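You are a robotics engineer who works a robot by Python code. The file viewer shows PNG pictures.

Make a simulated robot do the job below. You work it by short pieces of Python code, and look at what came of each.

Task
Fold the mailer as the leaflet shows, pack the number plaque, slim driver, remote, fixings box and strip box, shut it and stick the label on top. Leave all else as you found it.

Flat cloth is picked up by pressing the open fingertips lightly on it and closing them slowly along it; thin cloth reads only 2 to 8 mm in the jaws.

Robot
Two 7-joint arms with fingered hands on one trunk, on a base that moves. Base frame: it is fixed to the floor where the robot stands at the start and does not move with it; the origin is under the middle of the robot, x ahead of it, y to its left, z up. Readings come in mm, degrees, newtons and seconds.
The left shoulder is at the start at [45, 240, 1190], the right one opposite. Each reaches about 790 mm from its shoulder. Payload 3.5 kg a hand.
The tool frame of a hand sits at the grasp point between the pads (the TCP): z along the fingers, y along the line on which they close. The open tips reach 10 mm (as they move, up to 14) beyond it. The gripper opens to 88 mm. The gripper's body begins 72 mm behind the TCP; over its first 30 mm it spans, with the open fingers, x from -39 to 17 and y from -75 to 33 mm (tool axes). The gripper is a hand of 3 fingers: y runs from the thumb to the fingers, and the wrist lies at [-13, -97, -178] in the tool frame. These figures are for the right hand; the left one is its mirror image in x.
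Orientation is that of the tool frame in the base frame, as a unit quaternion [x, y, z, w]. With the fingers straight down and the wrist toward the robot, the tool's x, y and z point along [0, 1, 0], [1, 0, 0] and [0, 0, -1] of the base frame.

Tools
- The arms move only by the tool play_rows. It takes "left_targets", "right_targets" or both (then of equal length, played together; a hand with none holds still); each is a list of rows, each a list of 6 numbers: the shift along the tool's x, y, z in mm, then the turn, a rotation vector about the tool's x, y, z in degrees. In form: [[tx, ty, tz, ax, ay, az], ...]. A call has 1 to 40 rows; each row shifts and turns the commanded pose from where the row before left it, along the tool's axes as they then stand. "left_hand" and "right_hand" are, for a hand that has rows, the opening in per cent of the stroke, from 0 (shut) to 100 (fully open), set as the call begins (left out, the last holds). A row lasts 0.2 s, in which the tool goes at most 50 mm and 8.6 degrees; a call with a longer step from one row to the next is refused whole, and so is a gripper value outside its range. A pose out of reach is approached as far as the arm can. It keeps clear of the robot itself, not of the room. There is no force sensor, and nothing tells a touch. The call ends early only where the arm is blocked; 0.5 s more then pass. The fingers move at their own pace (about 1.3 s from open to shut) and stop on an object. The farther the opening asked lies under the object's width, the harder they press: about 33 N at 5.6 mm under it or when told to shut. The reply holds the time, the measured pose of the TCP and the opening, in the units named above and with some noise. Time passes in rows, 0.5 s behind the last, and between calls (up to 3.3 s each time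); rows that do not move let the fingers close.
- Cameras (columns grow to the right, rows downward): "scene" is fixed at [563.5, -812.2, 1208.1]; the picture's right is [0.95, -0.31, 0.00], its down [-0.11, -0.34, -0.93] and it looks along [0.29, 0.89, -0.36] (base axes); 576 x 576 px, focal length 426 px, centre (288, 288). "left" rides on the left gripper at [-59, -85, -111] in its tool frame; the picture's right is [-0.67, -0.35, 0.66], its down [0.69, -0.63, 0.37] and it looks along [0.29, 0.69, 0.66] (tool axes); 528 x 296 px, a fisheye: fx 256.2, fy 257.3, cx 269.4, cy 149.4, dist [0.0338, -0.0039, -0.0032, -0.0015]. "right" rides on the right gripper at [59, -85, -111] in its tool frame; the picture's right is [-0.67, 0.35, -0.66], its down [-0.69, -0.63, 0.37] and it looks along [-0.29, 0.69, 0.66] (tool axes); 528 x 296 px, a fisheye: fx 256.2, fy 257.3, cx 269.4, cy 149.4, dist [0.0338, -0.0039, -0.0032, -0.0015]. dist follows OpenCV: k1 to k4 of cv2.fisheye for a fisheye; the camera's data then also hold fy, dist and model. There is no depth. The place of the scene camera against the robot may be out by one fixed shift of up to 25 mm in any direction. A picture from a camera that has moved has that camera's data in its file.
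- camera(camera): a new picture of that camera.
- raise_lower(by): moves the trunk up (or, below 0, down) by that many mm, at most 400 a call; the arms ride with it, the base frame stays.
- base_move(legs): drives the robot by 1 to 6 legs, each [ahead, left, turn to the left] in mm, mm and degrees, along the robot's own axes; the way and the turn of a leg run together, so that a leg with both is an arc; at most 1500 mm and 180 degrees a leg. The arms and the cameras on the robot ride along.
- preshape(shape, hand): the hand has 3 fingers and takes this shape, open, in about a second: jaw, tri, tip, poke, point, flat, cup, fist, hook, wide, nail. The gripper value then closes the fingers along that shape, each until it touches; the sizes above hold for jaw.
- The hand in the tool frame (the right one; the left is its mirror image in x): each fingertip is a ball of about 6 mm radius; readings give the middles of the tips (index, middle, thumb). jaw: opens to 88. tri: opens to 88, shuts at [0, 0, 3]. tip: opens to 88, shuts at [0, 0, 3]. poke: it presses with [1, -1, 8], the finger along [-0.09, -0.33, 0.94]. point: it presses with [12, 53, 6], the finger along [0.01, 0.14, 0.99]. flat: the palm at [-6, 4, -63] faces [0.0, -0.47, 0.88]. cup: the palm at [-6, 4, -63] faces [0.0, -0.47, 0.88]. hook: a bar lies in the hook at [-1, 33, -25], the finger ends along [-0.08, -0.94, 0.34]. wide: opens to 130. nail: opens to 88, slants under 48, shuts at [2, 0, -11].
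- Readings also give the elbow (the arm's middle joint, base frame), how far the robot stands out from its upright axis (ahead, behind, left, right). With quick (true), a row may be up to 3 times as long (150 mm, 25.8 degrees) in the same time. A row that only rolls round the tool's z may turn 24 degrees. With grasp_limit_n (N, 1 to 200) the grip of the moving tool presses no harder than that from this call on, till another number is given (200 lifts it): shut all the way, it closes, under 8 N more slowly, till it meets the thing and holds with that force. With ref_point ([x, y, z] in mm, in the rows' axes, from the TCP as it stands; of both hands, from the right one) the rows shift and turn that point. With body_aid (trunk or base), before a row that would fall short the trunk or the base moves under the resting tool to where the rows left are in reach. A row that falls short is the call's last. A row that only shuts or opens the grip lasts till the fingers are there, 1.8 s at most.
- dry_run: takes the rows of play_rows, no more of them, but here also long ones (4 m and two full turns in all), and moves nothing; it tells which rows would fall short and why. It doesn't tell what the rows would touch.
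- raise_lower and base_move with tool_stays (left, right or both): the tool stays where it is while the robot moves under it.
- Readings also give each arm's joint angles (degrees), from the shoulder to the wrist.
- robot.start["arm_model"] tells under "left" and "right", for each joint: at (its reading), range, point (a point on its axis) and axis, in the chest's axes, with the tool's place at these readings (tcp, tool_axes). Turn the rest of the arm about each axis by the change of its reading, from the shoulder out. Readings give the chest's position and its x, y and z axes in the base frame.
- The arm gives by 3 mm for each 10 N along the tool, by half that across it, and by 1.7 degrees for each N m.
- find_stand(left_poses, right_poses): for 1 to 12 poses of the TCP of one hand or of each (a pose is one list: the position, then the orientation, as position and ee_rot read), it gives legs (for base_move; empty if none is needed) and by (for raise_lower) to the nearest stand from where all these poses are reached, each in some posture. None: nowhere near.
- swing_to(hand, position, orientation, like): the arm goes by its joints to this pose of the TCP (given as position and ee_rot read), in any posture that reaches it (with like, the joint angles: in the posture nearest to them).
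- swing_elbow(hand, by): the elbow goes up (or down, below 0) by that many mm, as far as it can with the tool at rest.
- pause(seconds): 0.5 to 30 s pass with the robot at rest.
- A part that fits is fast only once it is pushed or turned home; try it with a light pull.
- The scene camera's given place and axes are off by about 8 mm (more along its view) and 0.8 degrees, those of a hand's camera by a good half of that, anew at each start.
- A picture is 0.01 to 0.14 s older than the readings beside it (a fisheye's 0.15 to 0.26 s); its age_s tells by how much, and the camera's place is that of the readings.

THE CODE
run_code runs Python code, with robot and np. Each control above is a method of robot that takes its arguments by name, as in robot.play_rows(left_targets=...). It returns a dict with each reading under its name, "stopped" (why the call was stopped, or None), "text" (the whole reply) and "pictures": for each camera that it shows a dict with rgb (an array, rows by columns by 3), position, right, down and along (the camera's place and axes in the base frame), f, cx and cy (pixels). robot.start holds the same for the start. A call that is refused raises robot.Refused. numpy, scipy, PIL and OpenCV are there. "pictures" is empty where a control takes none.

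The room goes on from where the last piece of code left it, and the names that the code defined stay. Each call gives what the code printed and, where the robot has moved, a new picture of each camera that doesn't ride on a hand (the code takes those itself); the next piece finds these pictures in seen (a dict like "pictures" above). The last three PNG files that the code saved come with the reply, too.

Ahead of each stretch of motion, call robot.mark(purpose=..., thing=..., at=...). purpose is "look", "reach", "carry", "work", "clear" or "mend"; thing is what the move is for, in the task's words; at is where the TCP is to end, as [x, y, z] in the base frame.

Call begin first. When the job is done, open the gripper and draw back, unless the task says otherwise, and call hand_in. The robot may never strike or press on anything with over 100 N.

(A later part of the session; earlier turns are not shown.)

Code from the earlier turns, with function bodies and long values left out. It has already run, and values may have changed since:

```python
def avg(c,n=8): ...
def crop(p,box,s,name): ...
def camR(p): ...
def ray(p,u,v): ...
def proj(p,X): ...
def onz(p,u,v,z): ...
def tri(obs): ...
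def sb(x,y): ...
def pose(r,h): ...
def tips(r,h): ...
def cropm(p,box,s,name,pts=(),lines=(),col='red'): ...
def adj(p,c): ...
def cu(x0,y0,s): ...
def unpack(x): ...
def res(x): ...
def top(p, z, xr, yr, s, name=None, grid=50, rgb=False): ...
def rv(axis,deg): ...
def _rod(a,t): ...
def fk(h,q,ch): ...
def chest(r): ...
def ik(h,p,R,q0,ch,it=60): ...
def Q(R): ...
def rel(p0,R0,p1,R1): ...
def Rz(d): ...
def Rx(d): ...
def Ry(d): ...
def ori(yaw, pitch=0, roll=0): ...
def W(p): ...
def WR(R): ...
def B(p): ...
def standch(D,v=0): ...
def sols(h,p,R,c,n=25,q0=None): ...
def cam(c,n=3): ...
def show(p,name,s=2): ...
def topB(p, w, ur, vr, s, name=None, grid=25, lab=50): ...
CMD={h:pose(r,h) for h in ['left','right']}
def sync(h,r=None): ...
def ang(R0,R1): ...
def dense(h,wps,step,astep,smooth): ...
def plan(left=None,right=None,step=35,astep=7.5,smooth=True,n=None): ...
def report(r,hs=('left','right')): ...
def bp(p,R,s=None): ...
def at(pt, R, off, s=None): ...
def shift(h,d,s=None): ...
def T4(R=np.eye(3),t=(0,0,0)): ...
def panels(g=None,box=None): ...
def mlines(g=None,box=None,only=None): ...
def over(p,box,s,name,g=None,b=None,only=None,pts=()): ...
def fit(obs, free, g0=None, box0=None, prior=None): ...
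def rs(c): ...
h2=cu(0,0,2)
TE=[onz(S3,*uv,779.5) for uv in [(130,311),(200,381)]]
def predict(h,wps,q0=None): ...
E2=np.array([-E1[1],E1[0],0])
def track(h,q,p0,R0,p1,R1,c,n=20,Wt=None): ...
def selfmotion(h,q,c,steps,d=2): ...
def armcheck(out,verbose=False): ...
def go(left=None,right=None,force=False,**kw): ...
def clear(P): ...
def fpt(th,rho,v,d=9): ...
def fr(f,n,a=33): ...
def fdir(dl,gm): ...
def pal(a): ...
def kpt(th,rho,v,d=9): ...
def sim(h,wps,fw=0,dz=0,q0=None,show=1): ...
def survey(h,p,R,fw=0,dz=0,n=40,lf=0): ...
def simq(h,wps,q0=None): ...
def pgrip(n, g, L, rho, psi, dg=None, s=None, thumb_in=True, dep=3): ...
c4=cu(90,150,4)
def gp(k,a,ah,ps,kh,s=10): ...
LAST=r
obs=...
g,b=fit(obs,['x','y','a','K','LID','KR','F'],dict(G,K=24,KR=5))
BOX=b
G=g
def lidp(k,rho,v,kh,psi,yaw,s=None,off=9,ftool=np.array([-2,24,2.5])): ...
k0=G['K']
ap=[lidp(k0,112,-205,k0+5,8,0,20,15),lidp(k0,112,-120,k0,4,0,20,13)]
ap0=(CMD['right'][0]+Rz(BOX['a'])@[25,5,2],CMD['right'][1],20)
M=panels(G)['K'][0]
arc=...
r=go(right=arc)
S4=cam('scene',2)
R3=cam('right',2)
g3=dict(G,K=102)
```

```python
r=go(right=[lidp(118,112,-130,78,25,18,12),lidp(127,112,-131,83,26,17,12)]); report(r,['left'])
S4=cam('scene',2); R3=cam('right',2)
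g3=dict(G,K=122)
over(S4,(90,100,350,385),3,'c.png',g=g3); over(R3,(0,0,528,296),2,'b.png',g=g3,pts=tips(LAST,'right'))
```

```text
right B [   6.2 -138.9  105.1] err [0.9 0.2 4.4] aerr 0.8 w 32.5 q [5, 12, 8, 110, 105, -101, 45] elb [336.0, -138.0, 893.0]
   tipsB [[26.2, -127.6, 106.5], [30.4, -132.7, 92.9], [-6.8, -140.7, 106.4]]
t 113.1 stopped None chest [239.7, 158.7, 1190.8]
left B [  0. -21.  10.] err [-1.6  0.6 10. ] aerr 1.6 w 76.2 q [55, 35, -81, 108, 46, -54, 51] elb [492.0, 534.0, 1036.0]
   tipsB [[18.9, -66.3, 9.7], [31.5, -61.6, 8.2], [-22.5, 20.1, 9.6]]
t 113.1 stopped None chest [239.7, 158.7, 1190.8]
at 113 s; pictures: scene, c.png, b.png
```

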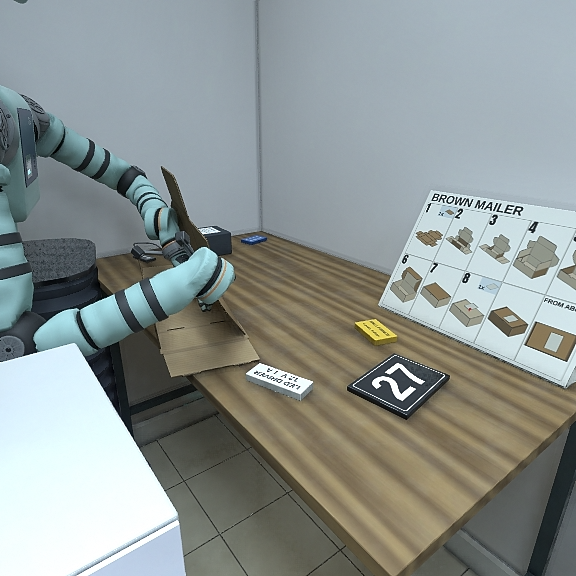

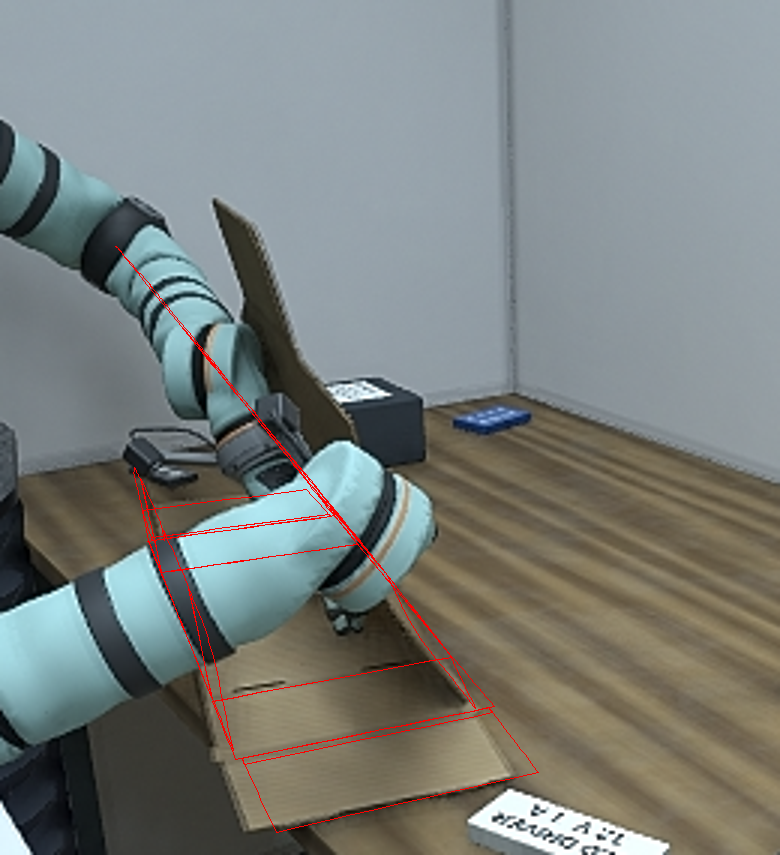

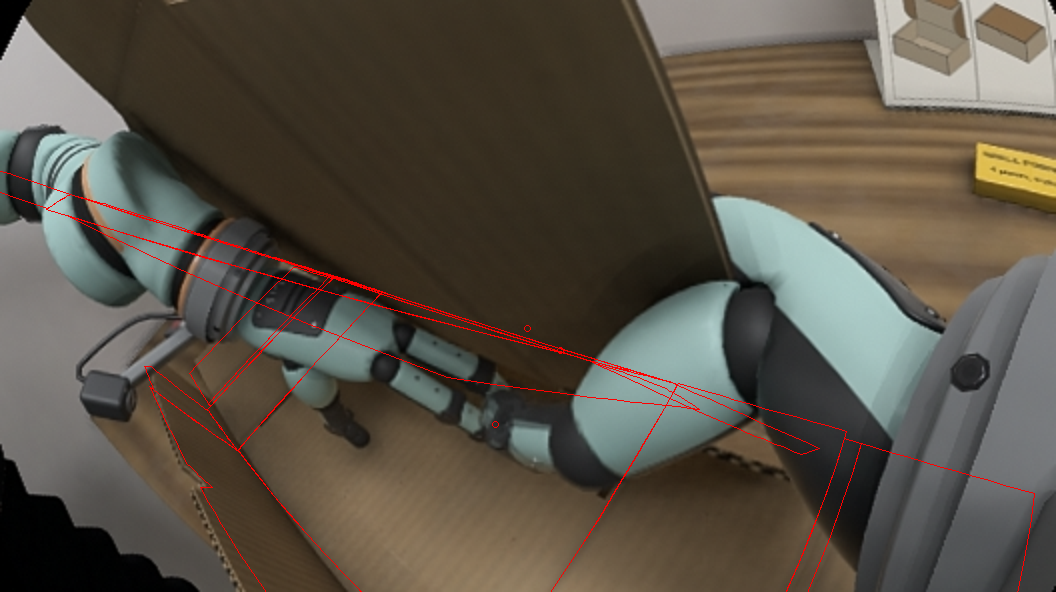

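```python
robot.mark(purpose='clear',thing='mailer back wall',at=W([85,-240,110]).tolist())
r=go(right=[lidp(108,112,-134,75,22,12,20),lidp(88,112,-145,72,18,4,20),lidp(86,108,-232,72,15,0,25)])
S4=cam('scene',3); R3=cam('right',3); L3=cam('left',2)
g3=dict(G,K=88)
over(S4,(90,100,350,385),4,'c.png',g=g3); over(R3,(0,0,528,296),2,'b.png',g=g3,pts=tips(LAST,'right')); over(L3,(0,0,528,296),2,'a.png',g=g3)
```

```text
right B [  81.1 -234.   118.6] err [-0.9 -0.1  1.6] aerr 0.5 w 35.3 q [12, 19, 18, 96, 108, -95, 57] elb [380.0, -173.0, 907.0]
   tipsB [[104.3, -230.5, 115.1], [100.6, -233.1, 103.0], [58.1, -232.6, 124.7]]
t 115.7 stopped None chest [238.9, 157.0, 1190.1]
at 116 s; pictures: scene, c.png, b.png, a.png
```

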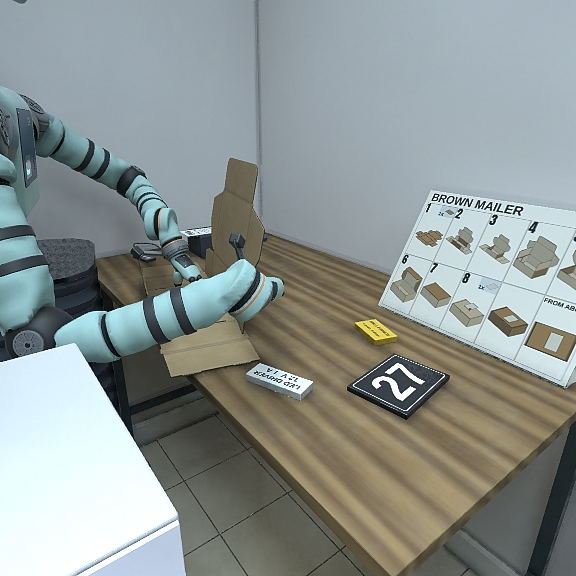

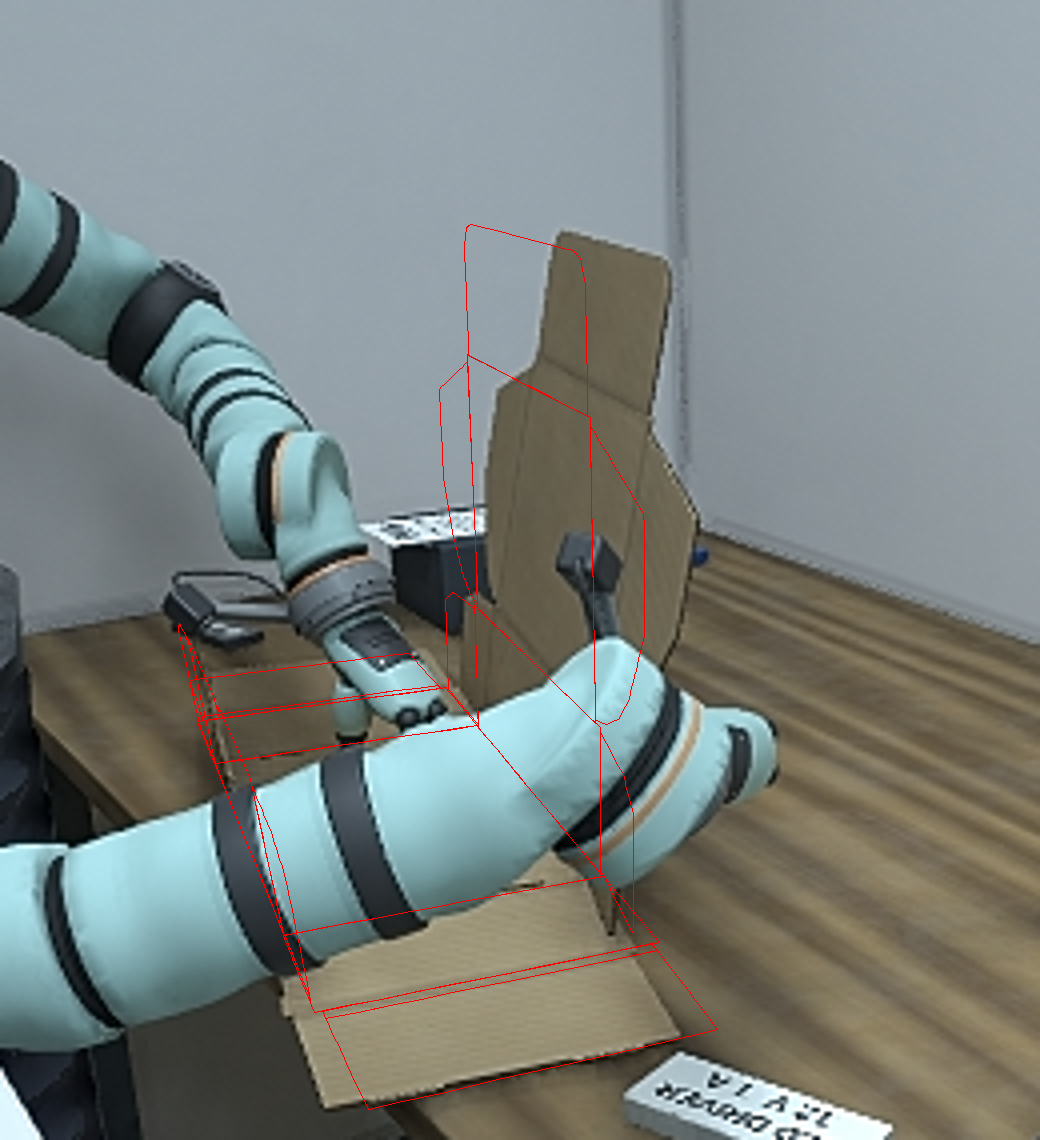

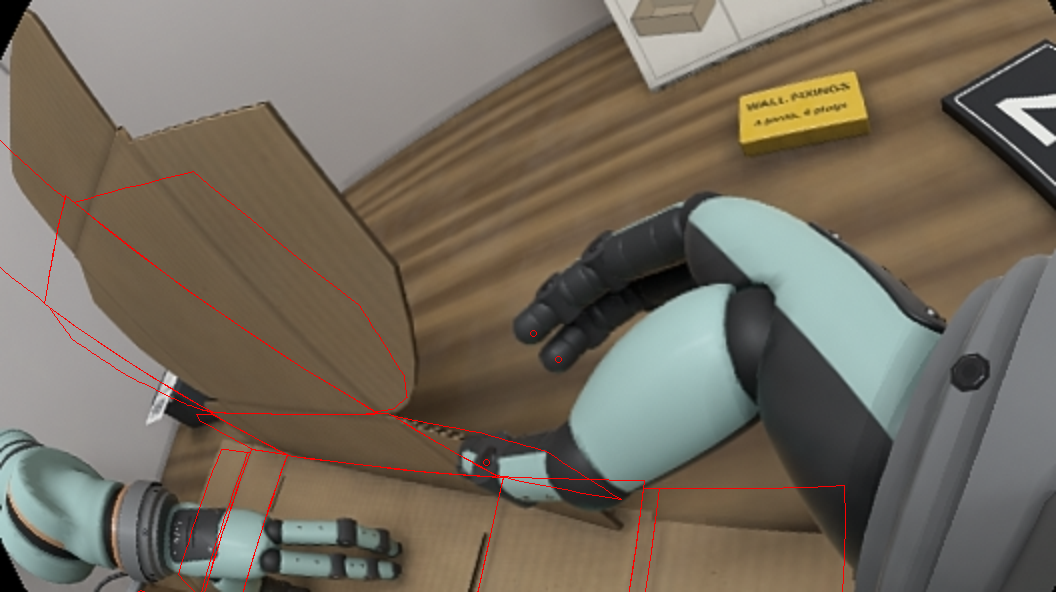

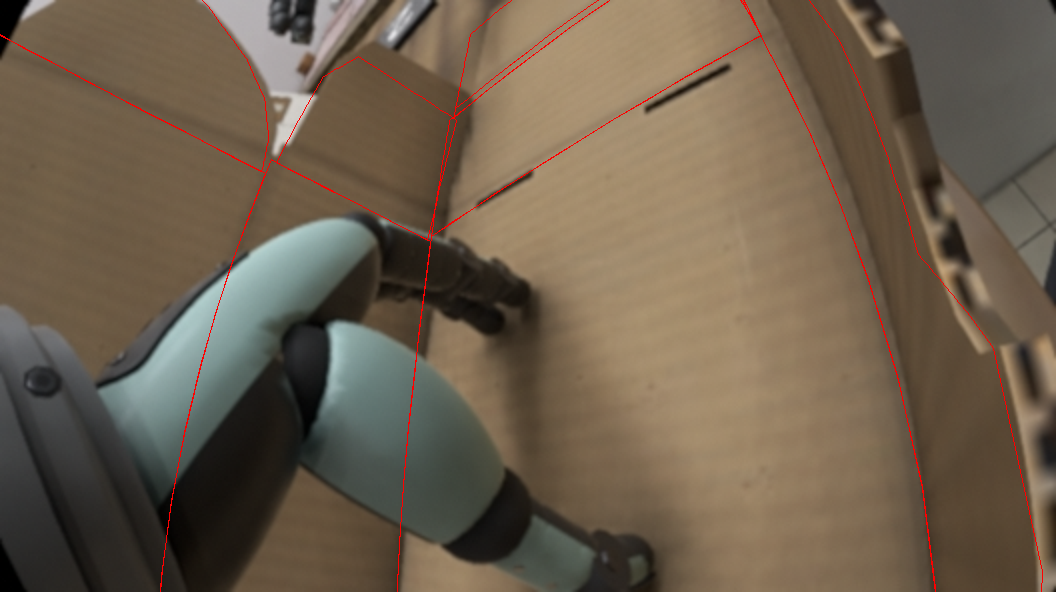

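```python
c4=cu(90,100,4)
obs=[(S4,'T',1,*c4(670,272)),(S4,'T',6,*c4(557,243)),(S4,'DL',5,*c4(498,389)),(S4,'DR',5,*c4(698,514)),(S4,'LID',1,*c4(652,416)),(S4,'R3',1,*c4(322,1106)),(S4,'R3',2,*c4(680,1034)),(S4,'KR',1,*c4(612,934)),(S4,'FL',2,*c4(192,628)),
(R3,'LID',(0,-122),*h2(385,414)),(R3,'base',(63.5,-127.5),*h2(485,535)),(R3,'DR',4,*h2(397,265)),(R3,'DR',5,*h2(268,103)),(R3,'KR',1,*h2(622,527)),(R3,'R3',2,*h2(853,532)),(R3,'K',2,*h2(220,403)),(R3,'base',(88,131),*h2(287,452)),
(L3,'base',(-63.5,-127.5),*h2(730,67)),(L3,'base',(-28,-127.5),*h2(645,109)),(L3,'base',(28,-127.5),*h2(532,174)),(L3,'base',(63.5,-127.5),*h2(477,207)),(L3,'K',1,*h2(277,152)),(L3,'KR',2,*h2(378,43))]
g,b=fit(obs,['x','y','a','K','LID','KR','F','DR','T'],dict(G,K=85))
BOX=b; G=g
over(S4,(90,100,350,385),3,'c.png',g=G)
print('robot in B',B(list(LAST['robot x, y, heading'][:2])+[782])); report(LAST)
e0,e1_=B(TE[0]),B(TE[1]); UE=lambda v: e0[0]+(v-e0[1])*(e1_[0]-e0[0])/(e1_[1]-e0[1]); print([(v,round(UE(v))) for v in (-315,-220,-133,0,133)])
```

```text
res [-0.3, 5.6, -1.5, 3.0, -0.1, 0.8, 0.6, 1.9, -0.7, 2.0, 0.1, 2.4, 0.9, 2.1, -1.0, 1.7, -0.0, -0.2, 0.6, 0.9, 1.2, -0.4, 0.6, 0.4, 0.6, 1.3, 0.5, 1.5, 1.1, -1.1, -1.0, -0.8, 2.4, 0.7, 1.1, 0.7, 0.6, 2.1, 0.6, 1.3, -0.2, 1.5, 0.4, -0.6, -5.1, -0.3]
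{'K': np.float64(82.0), 'LID': np.float64(-3.7), 'KR': np.float64(8.0), 'F': np.float64(87.7), 'DR': np.float64(-5.2), 'T': np.float64(-0.2)} [601.8 191.5 782. ] 4.4 {}
robot in B [-361.70626119   -3.64536868    0.        ]
left B [  4.5 -22.8   8.2] err [-2.2 -2.2  8.2] aerr 1.8 w 76.1 q [56, 35, -81, 108, 46, -54, 50] elb [495.0, 532.0, 1036.0]
   tipsB [[25.0, -67.5, 7.8], [37.0, -62.2, 6.0], [-19.0, 17.8, 7.0]]
right B [  96.  -229.1  118.6] err [-0.9 -0.2  1.6] aerr 0.5 w 35.3 q [12, 19, 18, 96, 108, -95, 57] elb [380.0, -173.0, 907.0]
   tipsB [[119.1, -224.4, 115.1], [115.5, -227.2, 103.0], [73.0, -228.7, 124.7]]
t 115.7 stopped None chest [238.9, 157.0, 1190.1]
[(-315, -42), (-220, -67), (-133, -91), (0, -126), (133, -162)]
at 116 s; pictures: c.png
```

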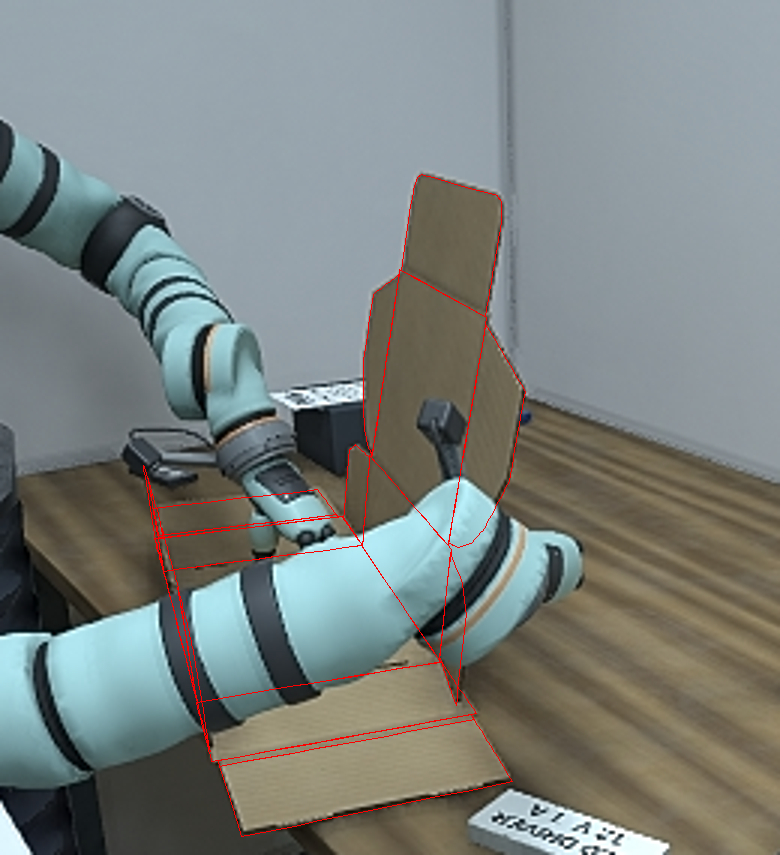

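```python
def tabpt(n,al,L,rho,off=9,**dg):
    M=panels(dict(G,**{n:al},**dg))[n][0]; sg=1 if n in('KR','FL') else -1
    return B((M@np.r_[L,sg*rho,-off,1])[:3])
def hs(psi,yaw,h='right'):  # handshake posture: fingers point to the middle, tilted down by psi, y forward
    s=1 if h=='right' else -1
    y=np.array([1.,0,0]); z=np.array([0,s*np.cos(np.radians(psi)),-np.sin(np.radians(psi))])
    return Rz(yaw*s)@np.array([np.cross(y,z),y,z]).T
F40=np.array([-2,24,2.5])
lw=[shift('left',[0,5,20],15),bp([2,50,20],ori(-62)),bp([2,55,4],ori(-62),8)]
rw=[at([116,-228,62],hs(28,0),F40),at(tabpt('KR',5,62,55,14),hs(28,0),F40,15)]
arc=[at(tabpt('KR',a,L,52,9,K=86),hs(30,yw),F40,14) for a,L,yw in((20,62,0),(45,62,-6),(70,60,-10),(95,60,-10),(115,60,-8),(132,60,-5))]
sim('right',rw+arc,show=3)
robot.mark(purpose='reach',thing='mailer corner tabs',at=rw[-1][0].tolist())
r=go(left=lw,right=rw,force=True)
R3=cam('right',2); over(R3,(0,0,528,296),2,'b.png',g=G,pts=tips(LAST,'right'))
```

```text
0 [ 12.  19.  18.  95. 107. -94.  57.] 0.1 elb [ 377. -172.  909.] cab/wall [122. 790.] wrist [  24. -408.  179.]
3 [  8.   9.  23.  95.  96. -88.  27.] 0.0 elb [ 350. -128.  893.] cab/wall [172. 740.] wrist [  -5. -392.  137.]
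6 [  5.   3.  20. 100.  91. -86.  27.] 0.3 elb [ 328. -103.  887.] cab/wall [203. 709.] wrist [ -22. -356.  130.]
9 [ -4.  -3.  19. 112.  85. -84.  28.] 0.0 elb [275. -77. 886.] cab/wall [245. 667.] wrist [ -76. -334.  135.]
12 [-12. -12.  15. 119.  75. -80.  26.] 0.0 elb [237. -27. 896.] cab/wall [305. 607.] wrist [-112. -290.  137.]
15 [-12. -16.  10. 119.  70. -80.  25.] 0.2 elb [235.  -4. 902.] cab/wall [327. 585.] wrist [-107. -254.  137.]
16 [-10. -16.   9. 117.  70. -81.  25.] 0.0 elb [246.  -5. 899.] cab/wall [322. 590.] wrist [ -94. -247.  136.]
left B [ 1.1 57.1  8.8] err [-0.9  2.1  4.8] aerr 1.0 w 83.8 q [54, 49, -82, 114, 48, -45, 40] elb [467.0, 596.0, 1064.0]
   tipsB [[20.1, 11.8, 8.0], [33.4, 16.1, 7.1], [-22.6, 102.0, 6.6]]
right B [  79.9 -193.6   58.2] err [0.3 0.6 2. ] aerr 0.3 w 35.3 q [3, 12, 12, 100, 94, -76, 26] elb [326.0, -143.0, 895.0]
   tipsB [[103.1, -189.4, 61.2], [103.3, -194.8, 49.4], [56.1, -192.4, 56.6]]
t 118.3 stopped None chest [240.4, 159.7, 1190.4]
at 118 s; pictures: scene, b.png
```

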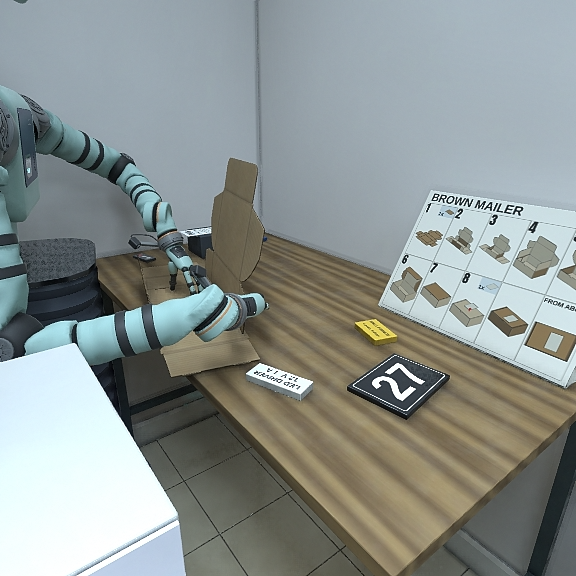

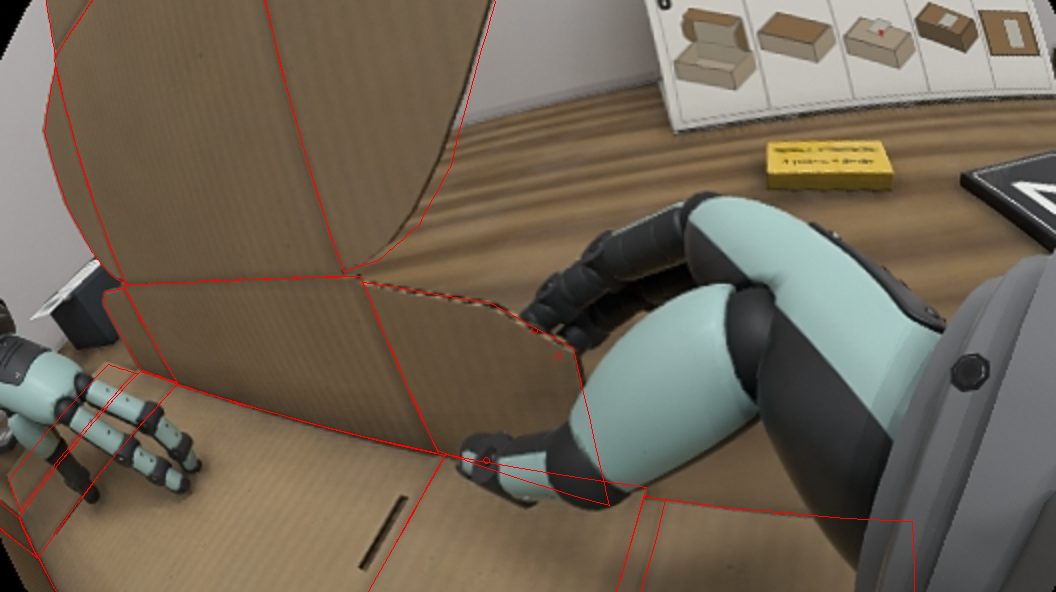

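```python
arc=[at(tabpt('KR',a,L,52,9,K=86),hs(ps,yw),F40,14) for a,L,yw,ps in((20,62,3,30),(45,62,10,33),(70,60,17,37),(95,60,22,41),(115,60,24,43),(132,60,24,44))]
sim('right',arc,show=3)
robot.mark(purpose='work',thing='mailer corner tabs',at=arc[-1][0].tolist())
r=go(right=arc)
R3=cam('right',1); L3=cam('left',1); g3=dict(G,KR=130)
over(R3,(0,0,528,296),2,'b.png',g=g3,pts=tips(LAST,'right'))
back=[at(tabpt('KR',a,60,55,12),hs(44,22),F40,20) for a in (105,80)]
r=go(right=back)
L3=cam('left',2); R3=cam('right',2); g3=dict(G,KR=95)
over(L3,(0,0,528,296),2,'a.png',g=g3);over(R3,(0,0,528,296),2,'c.png',g=g3)
```

```text
0 [  3.  12.  13.  99.  94. -76.  26.] 0.0 elb [ 326. -141.  894.] cab/wall [168. 744.] wrist [ -17. -357.  128.]
3 [ -1.  15.  10. 104.  97. -82.  26.] 0.0 elb [ 306. -158.  897.] cab/wall [158. 754.] wrist [ -37. -358.  140.]
6 [ -0.  18.   4. 109.  97. -87.  27.] 0.0 elb [ 311. -169.  900.] cab/wall [146. 766.] wrist [ -33. -330.  159.]
9 [  3.  16.  -2. 110.  90. -89.  29.] 0.0 elb [ 329. -155.  897.] cab/wall [153. 759.] wrist [ -20. -285.  172.]
10 [  5.  15.  -3. 110.  88. -89.  30.] 0.0 elb [ 336. -147.  896.] cab/wall [159. 753.] wrist [ -14. -271.  173.]
right B [  18.9 -108.1   59.4] err [ 0.  -1.4  0.8] aerr 0.2 w 35.5 q [4, 15, -4, 111, 88, -88, 31] elb [337.0, -152.0, 896.0]
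   tipsB [[38.9, -93.7, 60.3], [41.1, -102.8, 50.8], [-3.2, -117.1, 57.7]]
t 120.8 stopped None chest [240.6, 158.1, 1190.2]
right B [  16.3 -160.7   67.1] err [-0.3  0.9  1.5] aerr 0.1 w 36.1 q [2, 21, 2, 112, 95, -90, 29] elb [328.0, -181.0, 904.0]
   tipsB [[36.7, -147.1, 68.1], [40.3, -155.5, 58.6], [-6.1, -168.9, 65.3]]
t 122.5 stopped None chest [240.8, 157.7, 1190.1]
at 123 s; pictures: scene, b.png, a.png, c.png
```

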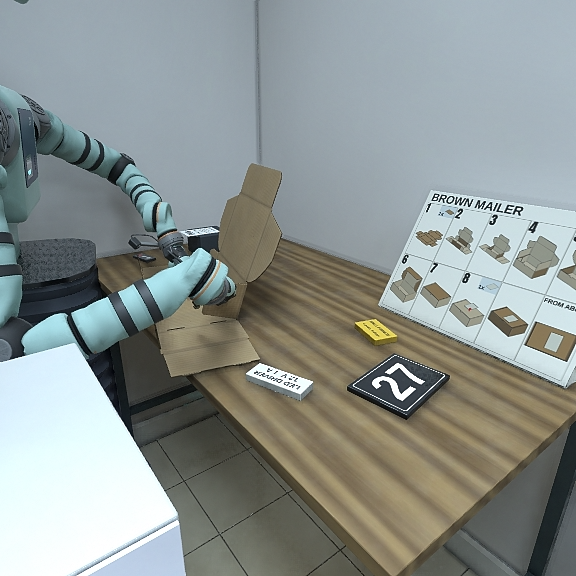

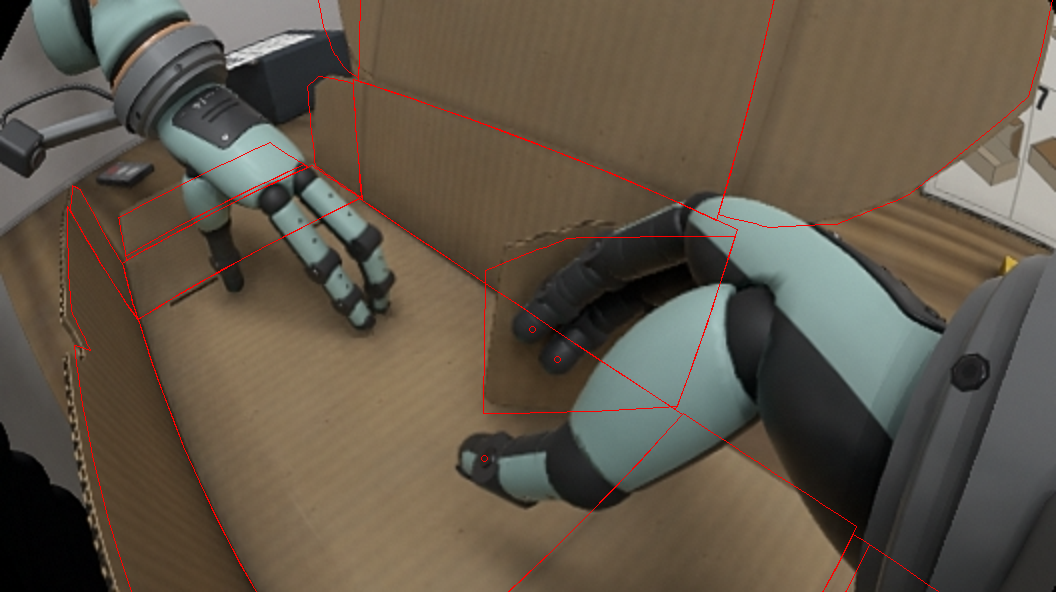

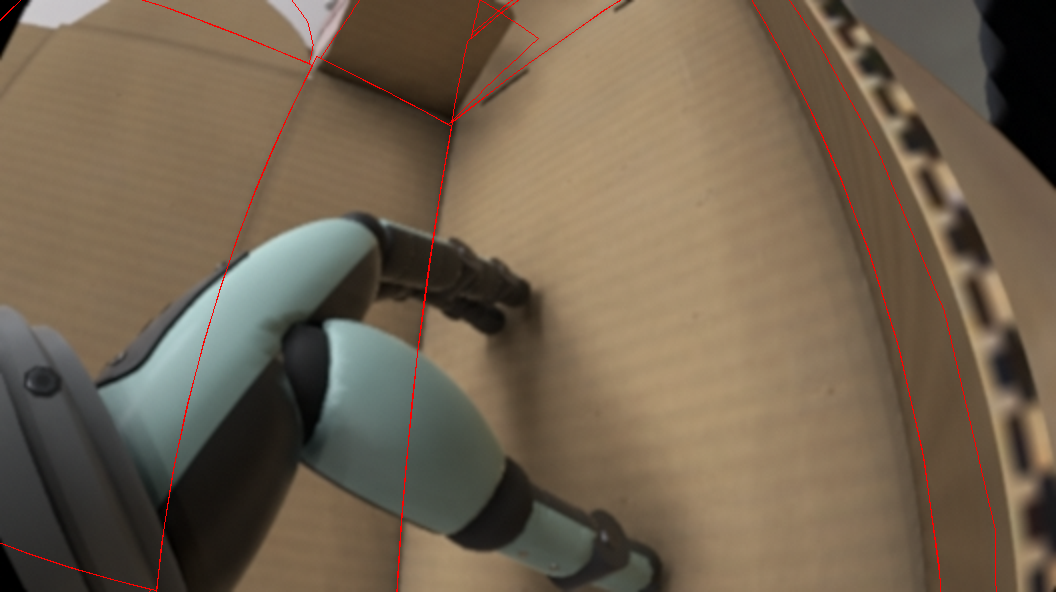

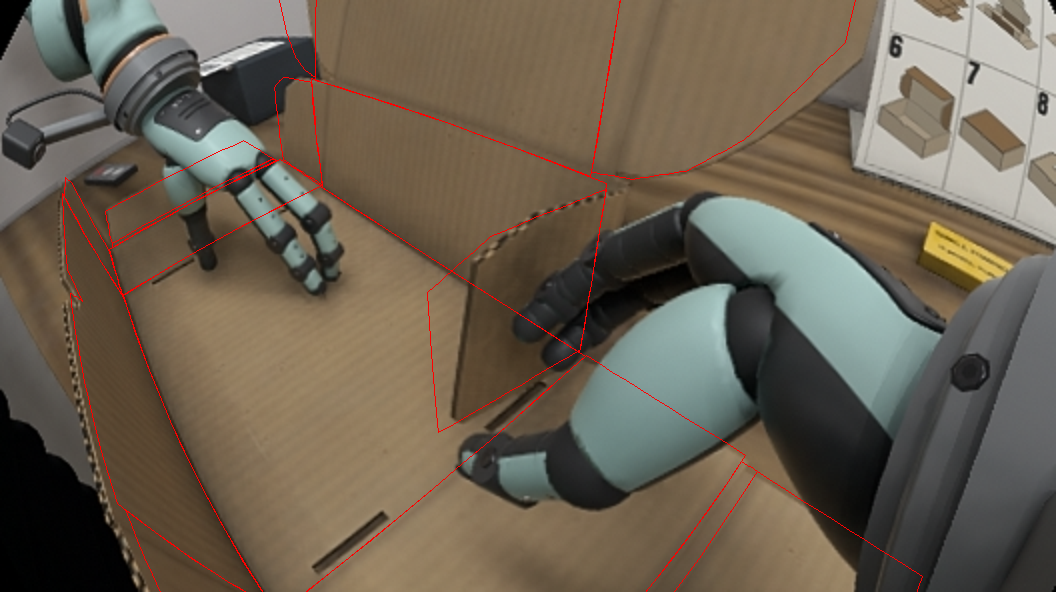

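```python
S4=cam('scene',3)
crop(S4,(130,150,310,385),5,'a.png')
obs=[(R3,'LID',(0,-122),*h2(617,176)),(R3,'KR',1,*h2(453,418)),(R3,'KR',2,*h2(472,262)),(R3,'KR',4,*h2(630,187)),(R3,'base',(63.5,-127.5),*h2(545,383)),(R3,'base',(28,-127.5),*h2(487,430)),(R3,'base',(-28,-127.5),*h2(385,515)),(R3,'base',(-63.5,-127.5),*h2(316,569)),(R3,'K',2,*h2(322,82)),(R3,'F',5,*h2(114,515)),
(L3,'K',1,*h2(322,70)),(L3,'KR',1,*h2(514,14)),(L3,'base',(63.5,-127.5),*h2(483,103))]
g,b=fit([o for i,o in enumerate(obs) if i!=9],['x','y','a','K','KR'],dict(G,K=75,KR=88))
```

```text
res [-1.8, -0.5, -1.2, 3.1, -0.0, -1.9, -1.1, 0.0, -0.3, 0.2, 0.9, 0.6, 0.9, 0.6, 0.5, 1.6, 3.3, -2.0, -5.0, 0.6, 1.9, 0.3, -1.0, 0.2]
{'K': np.float64(72.6), 'KR': np.float64(90.5)} [600.7 189.1 782. ] 4.37 {}
at 124 s; pictures: a.png
```

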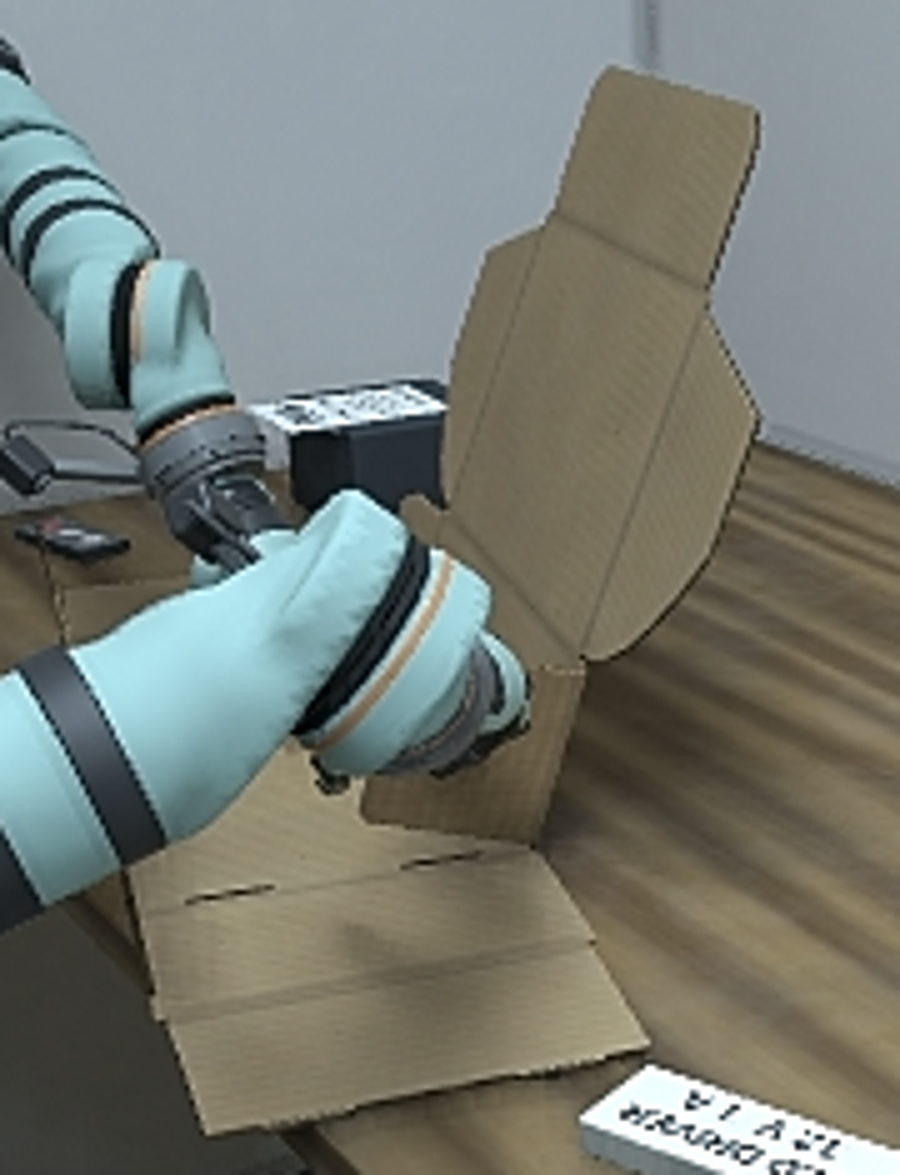

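```python
G=dict(g,F=85); BOX=b
c=chest(LAST); sm=selfmotion('left',LAST['left_joint angles'],c,60,-3)
for q,E in sm[3::5]: print(q.round(),E.round(),clear(E)[1].round())
```

```text
[ 48.  48. -75. 115.  51. -49.  35.] [ 446.  595. 1043.] [87.]
[ 41.  46. -67. 114.  55. -54.  28.] [ 424.  592. 1016.] [84.]
[ 34.  42. -58. 114.  58. -61.  22.] [400. 582. 988.] [85.]
[ 27.  37. -49. 114.  60. -68.  17.] [376. 565. 961.] [93.]
[ 21.  31. -41. 114.  61. -75.  11.] [351. 541. 936.] [107.]
[ 16.  24. -34. 113.  61. -82.   5.] [328. 510. 914.] [130.]
[ 11.  16. -27. 113.  61. -90.  -0.] [307. 471. 897.] [160.]
[  7.   7. -20. 113.  59. -97.  -6.] [291. 427. 888.] [196.]
[   5.   -3.  -14.  113.   57. -103.  -13.] [280. 380. 887.] [237.]
[   3.  -13.   -7.  112.   53. -108.  -20.] [275. 333. 893.] [280.]
[   2.  -22.   -1.  112.   49. -112.  -27.] [277. 289. 907.] [322.]
[   2.  -22.   -1.  112.   49. -112.  -27.] [277. 289. 907.] [322.]
at 124 s; pictures: none, as the robot has not moved
```

```python
print(onz(S4,81.3,261.7,779.5)@E2)
def simbase(h,leg,q0=None,stay=True):
    c0=chest(LAST); q=np.array(LAST[h+'_joint angles'] if q0 is None else q0,float); p,R,_,_=fk(h,q,c0); hd=LAST['robot x, y, heading'][2]
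    for k in np.linspace(0,1,7):
        c=(c0[0]+k*(Rz(hd)@[leg[0],leg[1],0]),c0[1]); q,e,P=ik(h,p,R,q,c); print(q.round(),P[3].round(),np.round(clear(P[3])).ravel())
    return q,c
q,c=simbase('left',[-75,-12])
for q_,E in selfmotion('left',q,c,45,-3)[3::5]: print(q_.round(),E.round(),clear(E)[1].round())
```

```text
504.63083578113526
[ 54.  49. -82. 115.  48. -45.  41.] [ 463.  595. 1064.] [881.  93.]
[ 56.  49. -83. 112.  50. -43.  39.] [ 456.  590. 1070.] [877.  96.]
[ 57.  49. -84. 110.  52. -41.  36.] [ 449.  585. 1076.] [873.  98.]
[ 59.  49. -84. 108.  55. -38.  34.] [ 442.  579. 1081.] [868. 101.]
[ 61.  48. -85. 105.  57. -36.  31.] [ 436.  573. 1087.] [863. 105.]
[ 62.  48. -86. 103.  60. -34.  28.] [ 429.  567. 1093.] [858. 109.]
[ 64.  48. -88. 100.  64. -32.  24.] [ 423.  560. 1098.] [852. 113.]
[ 59.  47. -80. 100.  66. -37.  20.] [ 409.  563. 1077.] [106.]
[ 52.  45. -71. 100.  69. -44.  15.] [ 392.  563. 1049.] [100.]
[ 45.  42. -61.  99.  70. -52.  11.] [ 373.  557. 1021.] [100.]
[ 38.  38. -52.  99.  70. -60.   7.] [353. 545. 992.] [105.]
[ 32.  33. -43.  99.  70. -68.   3.] [334. 526. 965.] [117.]
[ 27.  26. -34.  99.  69. -76.  -1.] [316. 500. 940.] [135.]
[ 23.  19. -26.  98.  67. -84.  -5.] [300. 467. 920.] [161.]
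[ 20.  10. -18.  98.  65. -92.  -9.] [287. 429. 906.] [193.]
[ 18.   2. -10.  98.  61. -99. -14.] [278. 388. 900.] [229.]
at 124 s; pictures: none, as the robot has not moved
```

```python
robot.mark(purpose='reach',thing='mailer corner tabs',at=W([-112,-195,62]).tolist())
rw=[(W([18,-185,85]),WR(hs(48,20)),25),bp([40,-210,125],ori(10,0))]
go(right=rw,dry=True)
r=go(right=rw,rh=0)
r=robot.base_move(legs=[[-75,-12,0]],tool_stays='left'); LAST=r; print(r['robot x, y, heading'],r['stopped']); report(r)
r=robot.swing_elbow(hand='left',by=-165); LAST=r; report(r,['left'])
S4=cam('scene',3); R3=cam('right',2)
over(S4,(90,130,330,385),4,'c.png',g=G); over(R3,(0,0,528,296),2,'b.png',g=G)
```

```text
right: cab 76/208 wall 783/740 elbow zmin 904 wrist zmin 962 end elb [ 386. -216.  931.] q [  12.   31.  -12.  135.   60. -115.   64.] e 0.0
DRY 8 every row is in reach
right fingertips at the last pose, as now bent (base frame): [[679.0, -6.0, 905.0], [682.0, -20.0, 905.0], [634.0, -23.0, 906.0]]
['right: cab 76/208 wall 783/740 elbow zmin 904 wrist zmin 962 end elb [ 386. -216.  931.] q [  12.   31.  -12.  135.   60. -115.   64.] e 0.0']
Traceback (most recent call last):
  File "code72", line 5, in <module>
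    r=go(right=rw,rh=0)
  File "code28", line 19, in go
    if bad and not force and not kw.get('dry'): print(bad); raise RuntimeError('elbow clearance')
                                                            ^^^^^^^^^^^^^^^^^^^^^^^^^^^^^^^^^^^^^
RuntimeError: elbow clearance
at 124 s; pictures: scene
```

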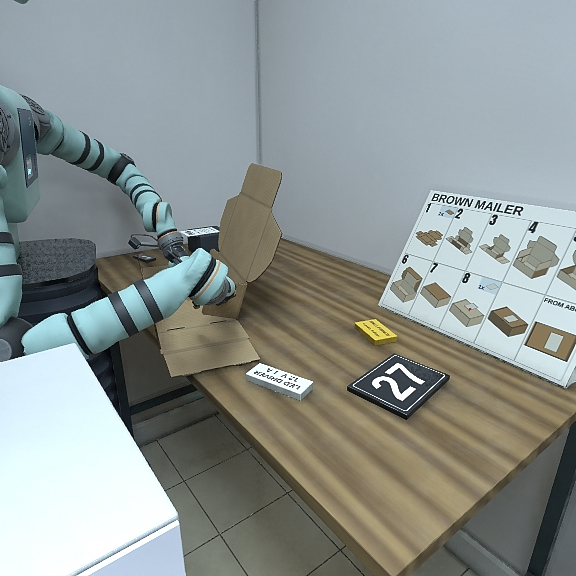

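```python
q,c=simbase('right',[-75,-12])
r=robot.base_move(legs=[[-75,-12,0]],tool_stays='both'); LAST=r; print(r['robot x, y, heading'],r['stopped']); report(r)
r=robot.swing_elbow(hand='left',by=-165); LAST=r; report(r,['left'])
sync('right')
c=chest(LAST); sm=selfmotion('right',LAST['right_joint angles'],c,16,-3)
for q,E in sm[1::2]: print(q.round(),E.round(),clear(E)[0].round())
```

```text
[  2.  21.   2. 112.  95. -90.  29.] [ 326. -182.  905.] [128. 784.]
[  4.  20.   2. 109.  95. -89.  29.] [ 326. -183.  905.] [128. 784.]
[  7.  20.   1. 107.  94. -89.  29.] [ 326. -183.  905.] [128. 784.]
[  9.  20.   1. 105.  94. -89.  29.] [ 326. -183.  906.] [128. 784.]
[ 11.  20.   1. 102.  94. -89.  29.] [ 325. -182.  908.] [129. 783.]
[ 13.  19.   1.  99.  93. -89.  28.] [ 325. -182.  910.] [129. 783.]
[ 15.  19.   1.  97.  93. -89.  27.] [ 324. -181.  912.] [130. 782.]
[168.9, 138.0, 5.6] None
left B [ 3.  59.5  9.9] err [-0.3  2.2  5.9] aerr 1.2 w 80.6 q [65, 48, -89, 100, 63, -31, 25] elb [425.0, 558.0, 1101.0]
   tipsB [[21.9, 14.2, 9.3], [34.4, 19.4, 6.9], [-20.8, 105.0, 7.7]]
right B [  17.  -159.2   66.4] err [-1.   0.1  0.8] aerr 0.3 w 36.1 q [15, 19, 1, 97, 93, -89, 28] elb [326.0, -181.0, 914.0]
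   tipsB [[37.4, -145.5, 67.3], [41.0, -154.0, 57.9], [-5.4, -167.4, 64.6]]
t 126.2 stopped None chest [166.6, 138.9, 1191.7]
left B [ 3.  59.5  9.8] err [-0.3  2.2  5.8] aerr 1.3 w 80.6 q [27, 25, -32, 99, 69, -77, -2] elb [310.0, 494.0, 938.0]
   tipsB [[21.9, 14.2, 9.3], [34.4, 20.0, 7.8], [-20.8, 105.0, 7.4]]
t 127.6 stopped None chest [167.5, 138.2, 1191.2]
[ 15.  16.   4.  97.  92. -93.  28.] [ 323. -167.  908.] [144.]
[ 16.  13.   7.  97.  91. -97.  28.] [ 322. -152.  905.] [158.]
[  16.   10.   10.   97.   91. -101.   28.] [ 322. -137.  902.] [172.]
[  17.    6.   13.   97.   90. -105.   28.] [ 323. -122.  901.] [187.]
[  18.    3.   16.   97.   89. -108.   28.] [ 324. -107.  900.] [201.]
[  18.    0.   19.   97.   88. -112.   28.] [326. -91. 900.] [215.]
[  20.   -3.   23.   97.   87. -116.   28.] [328. -76. 902.] [228.]
[  21.   -6.   26.   97.   86. -120.   27.] [331. -62. 904.] [241.]
at 128 s; pictures: scene
```

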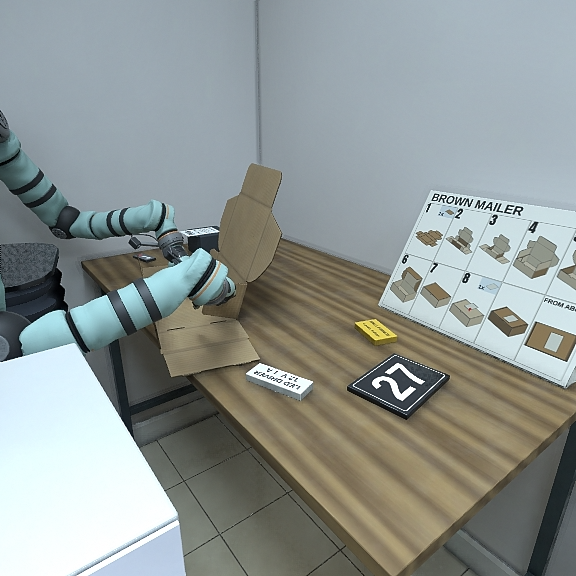

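```python
TC=np.array([-1,0,3.])
rw=[(W([14,-180,100]),WR(hs(50,20)),25),at([-60,-200,120],ori(25,15),TC),at([-120,-200,105],ori(20,18),TC),at(tabpt('FR',0,62,46,22),ori(20,22),TC,20)]
arc=[at(tabpt('FR',a,L,44,14,F=87),ori(yw,pt),TC,14) for a,L,yw,pt in((5,62,20,24),(30,60,28,26),(60,58,45,28),(90,58,65,30),(112,58,80,30),(130,58,90,30))]
sim('right',rw+arc,show=3)
sim('right',rw+arc,show=3,q0=sm[7][0])
```

```text
0 [ 16.  19.   1.  96.  93. -89.  27.] 0.0 elb [ 326. -181.  913.] cab/wall [129. 783.] wrist [ -20. -323.  182.]
3 [ 13.  24.   1. 113.  83. -91.  35.] 0.0 elb [ 312. -210.  920.] cab/wall [107. 805.] wrist [ -59. -320.  249.]
6 [  3.  23.  -3. 133.  63. -91.  31.] 0.0 elb [ 258. -210.  909.] cab/wall [124. 788.] wrist [-138. -287.  271.]
9 [-21.  16.  -9. 143.  38. -76.  18.] 43.1 elb [ 120. -183.  918.] cab/wall [195. 717.] wrist [-243. -266.  225.]
12 [-27.  15. -13. 136.  29. -51.   5.] 0.0 elb [  91. -174.  928.] cab/wall [213. 699.] wrist [-258. -257.  179.]
15 [-19.  22. -13. 130.  36. -45.   2.] 0.0 elb [ 137. -212.  923.] cab/wall [161. 751.] wrist [-221. -274.  166.]
18 [ -2.  45. -24. 119.  62. -31. -13.] 0.2 elb [ 245. -301.  965.] cab/wall [ 46. 869.] wrist [-155. -301.  160.]
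21 [ 18.  54. -40. 107. 114. -31. -57.] 0.0 elb [ 337. -315. 1006.] cab/wall [ 58. 912.] wrist [ -86. -306.  155.]
24 [ 28.  47. -43.  95. 132. -57. -65.] 0.0 elb [ 386. -275.  996.] cab/wall [ 53. 891.] wrist [ -25. -278.  155.]
0 [  17.    7.   13.   96.   90. -104.   28.] 0.0 elb [ 325. -122.  901.] cab/wall [186. 726.] wrist [ -20. -323.  182.]
3 [  14.   10.   11.  114.   82. -108.   33.] 0.0 elb [ 311. -140.  900.] cab/wall [173. 739.] wrist [ -59. -320.  249.]
6 [   3.    6.    6.  133.   64. -104.   22.] 0.0 elb [ 250. -129.  888.] cab/wall [204. 708.] wrist [-138. -287.  271.]
9 [-23.  -0.  -3. 143.  43. -83.   3.] 40.9 elb [ 108. -101.  910.] cab/wall [276. 636.] wrist [-243. -263.  226.]
12 [-29.   0.  -7. 136.  39. -58. -13.] 0.0 elb [  79. -101.  924.] cab/wall [286. 626.] wrist [-258. -257.  179.]
15 [-21.   7.  -5. 130.  48. -54. -16.] 0.0 elb [ 119. -141.  909.] cab/wall [235. 677.] wrist [-221. -274.  166.]
18 [ -7.  25.  -9. 119.  74. -52. -27.] 0.0 elb [ 201. -223.  915.] cab/wall [131. 781.] wrist [-155. -301.  160.]
21 [  6.  33. -15. 106. 102. -60. -45.] 0.0 elb [ 280. -248.  931.] cab/wall [ 81. 831.] wrist [ -86. -306.  155.]
24 [ 19.  33. -23.  94. 120. -77. -53.] 0.0 elb [ 348. -232.  944.] cab/wall [ 74. 838.] wrist [ -25. -278.  155.]
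at 128 s; pictures: none, as the robot has not moved
```

```python
rw=[(W([14,-190,80]),WR(hs(55,20)),25),at([-50,-238,68],ori(15,0),TC),at([-108,-236,62],ori(10,-8),TC),at(tabpt('FR',0,62,62,26),ori(8,-8),TC,20)]
arc=[at(tabpt('FR',a,L,60,of,F=87),ori(yw,pt,ro),TC,14) for a,L,of,yw,pt,ro in((5,62,18,8,-6,0),(30,60,18,8,-2,2),(60,58,17,8,0,6),(90,58,14,8,0,12),(112,58,14,8,0,15),(130,58,15,8,0,15))]
print(ori(8,0,15).round(2))
sim('right',rw+arc,show=3)
```

```text
[[-0.13  0.99 -0.04]
 [ 0.96  0.14  0.26]
 [ 0.26  0.   -0.97]]
0 [ 16.  19.   1.  96.  93. -89.  27.] 0.0 elb [ 326. -181.  913.] cab/wall [129. 783.] wrist [ -20. -323.  182.]
3 [ 11.  25.  -1. 112.  77. -93.  36.] 0.0 elb [ 307. -215.  920.] cab/wall [103. 809.] wrist [ -60. -321.  236.]
6 [  2.  26.  -7. 129.  54. -99.  41.] 0.0 elb [ 257. -224.  915.] cab/wall [112. 800.] wrist [-133. -281.  249.]
9 [  -4.   21.  -14.  139.   50. -117.   57.] 0.0 elb [ 219. -201.  905.] cab/wall [146. 766.] wrist [-184. -240.  253.]
12 [  -1.   19.  -18.  136.   44. -113.   58.] 0.0 elb [ 234. -189.  900.] cab/wall [152. 760.] wrist [-173. -218.  248.]
15 [   4.   20.  -17.  131.   43. -103.   56.] 0.3 elb [ 257. -187.  901.] cab/wall [146. 766.] wrist [-146. -220.  242.]
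18 [  7.  17. -17. 125.  44. -99.  56.] 0.3 elb [ 277. -168.  898.] cab/wall [158. 754.] wrist [-122. -206.  238.]
21 [  8.  12. -21. 124.  41. -98.  58.] 0.0 elb [ 277. -144.  893.] cab/wall [181. 731.] wrist [-124. -175.  234.]
at 128 s; pictures: none, as the robot has not moved
```

```python
robot.mark(purpose='reach',thing='mailer corner tabs',at=rw[-1][0].tolist())
r=go(right=rw,rh=2)
R3=cam('right',1); over(R3,(0,0,528,296),2,'a.png',g=G,pts=tips(LAST,'right'))
M=panels(G)['FR'][0]; print('tips in FR frame',[(np.linalg.inv(M)@np.r_[t,1])[:3].round().tolist() for t in tips(LAST,'right')])
S4=cam('scene',2); over(S4,(90,200,330,385),5,'c.png',g=G,pts=tips(LAST,'right'))
```

```text
right B [-118.7 -193.9   60.7] err [-0.1 -2.9 -1.8] aerr 0.2 w 1.8 q [-4, 17, -18, 139, 46, -119, 59] elb [216.0, -180.0, 894.0]
   tipsB [[-112.7, -188.3, 55.7], [-110.1, -202.5, 56.6], [-126.6, -194.9, 58.9]]
t 131.2 stopped None chest [167.6, 139.3, 1191.2]
tips in FR frame [[58.0, -58.0, -20.0], [73.0, -58.0, -18.0], [65.0, -62.0, -34.0]]
at 132 s; pictures: scene, a.png, c.png
```

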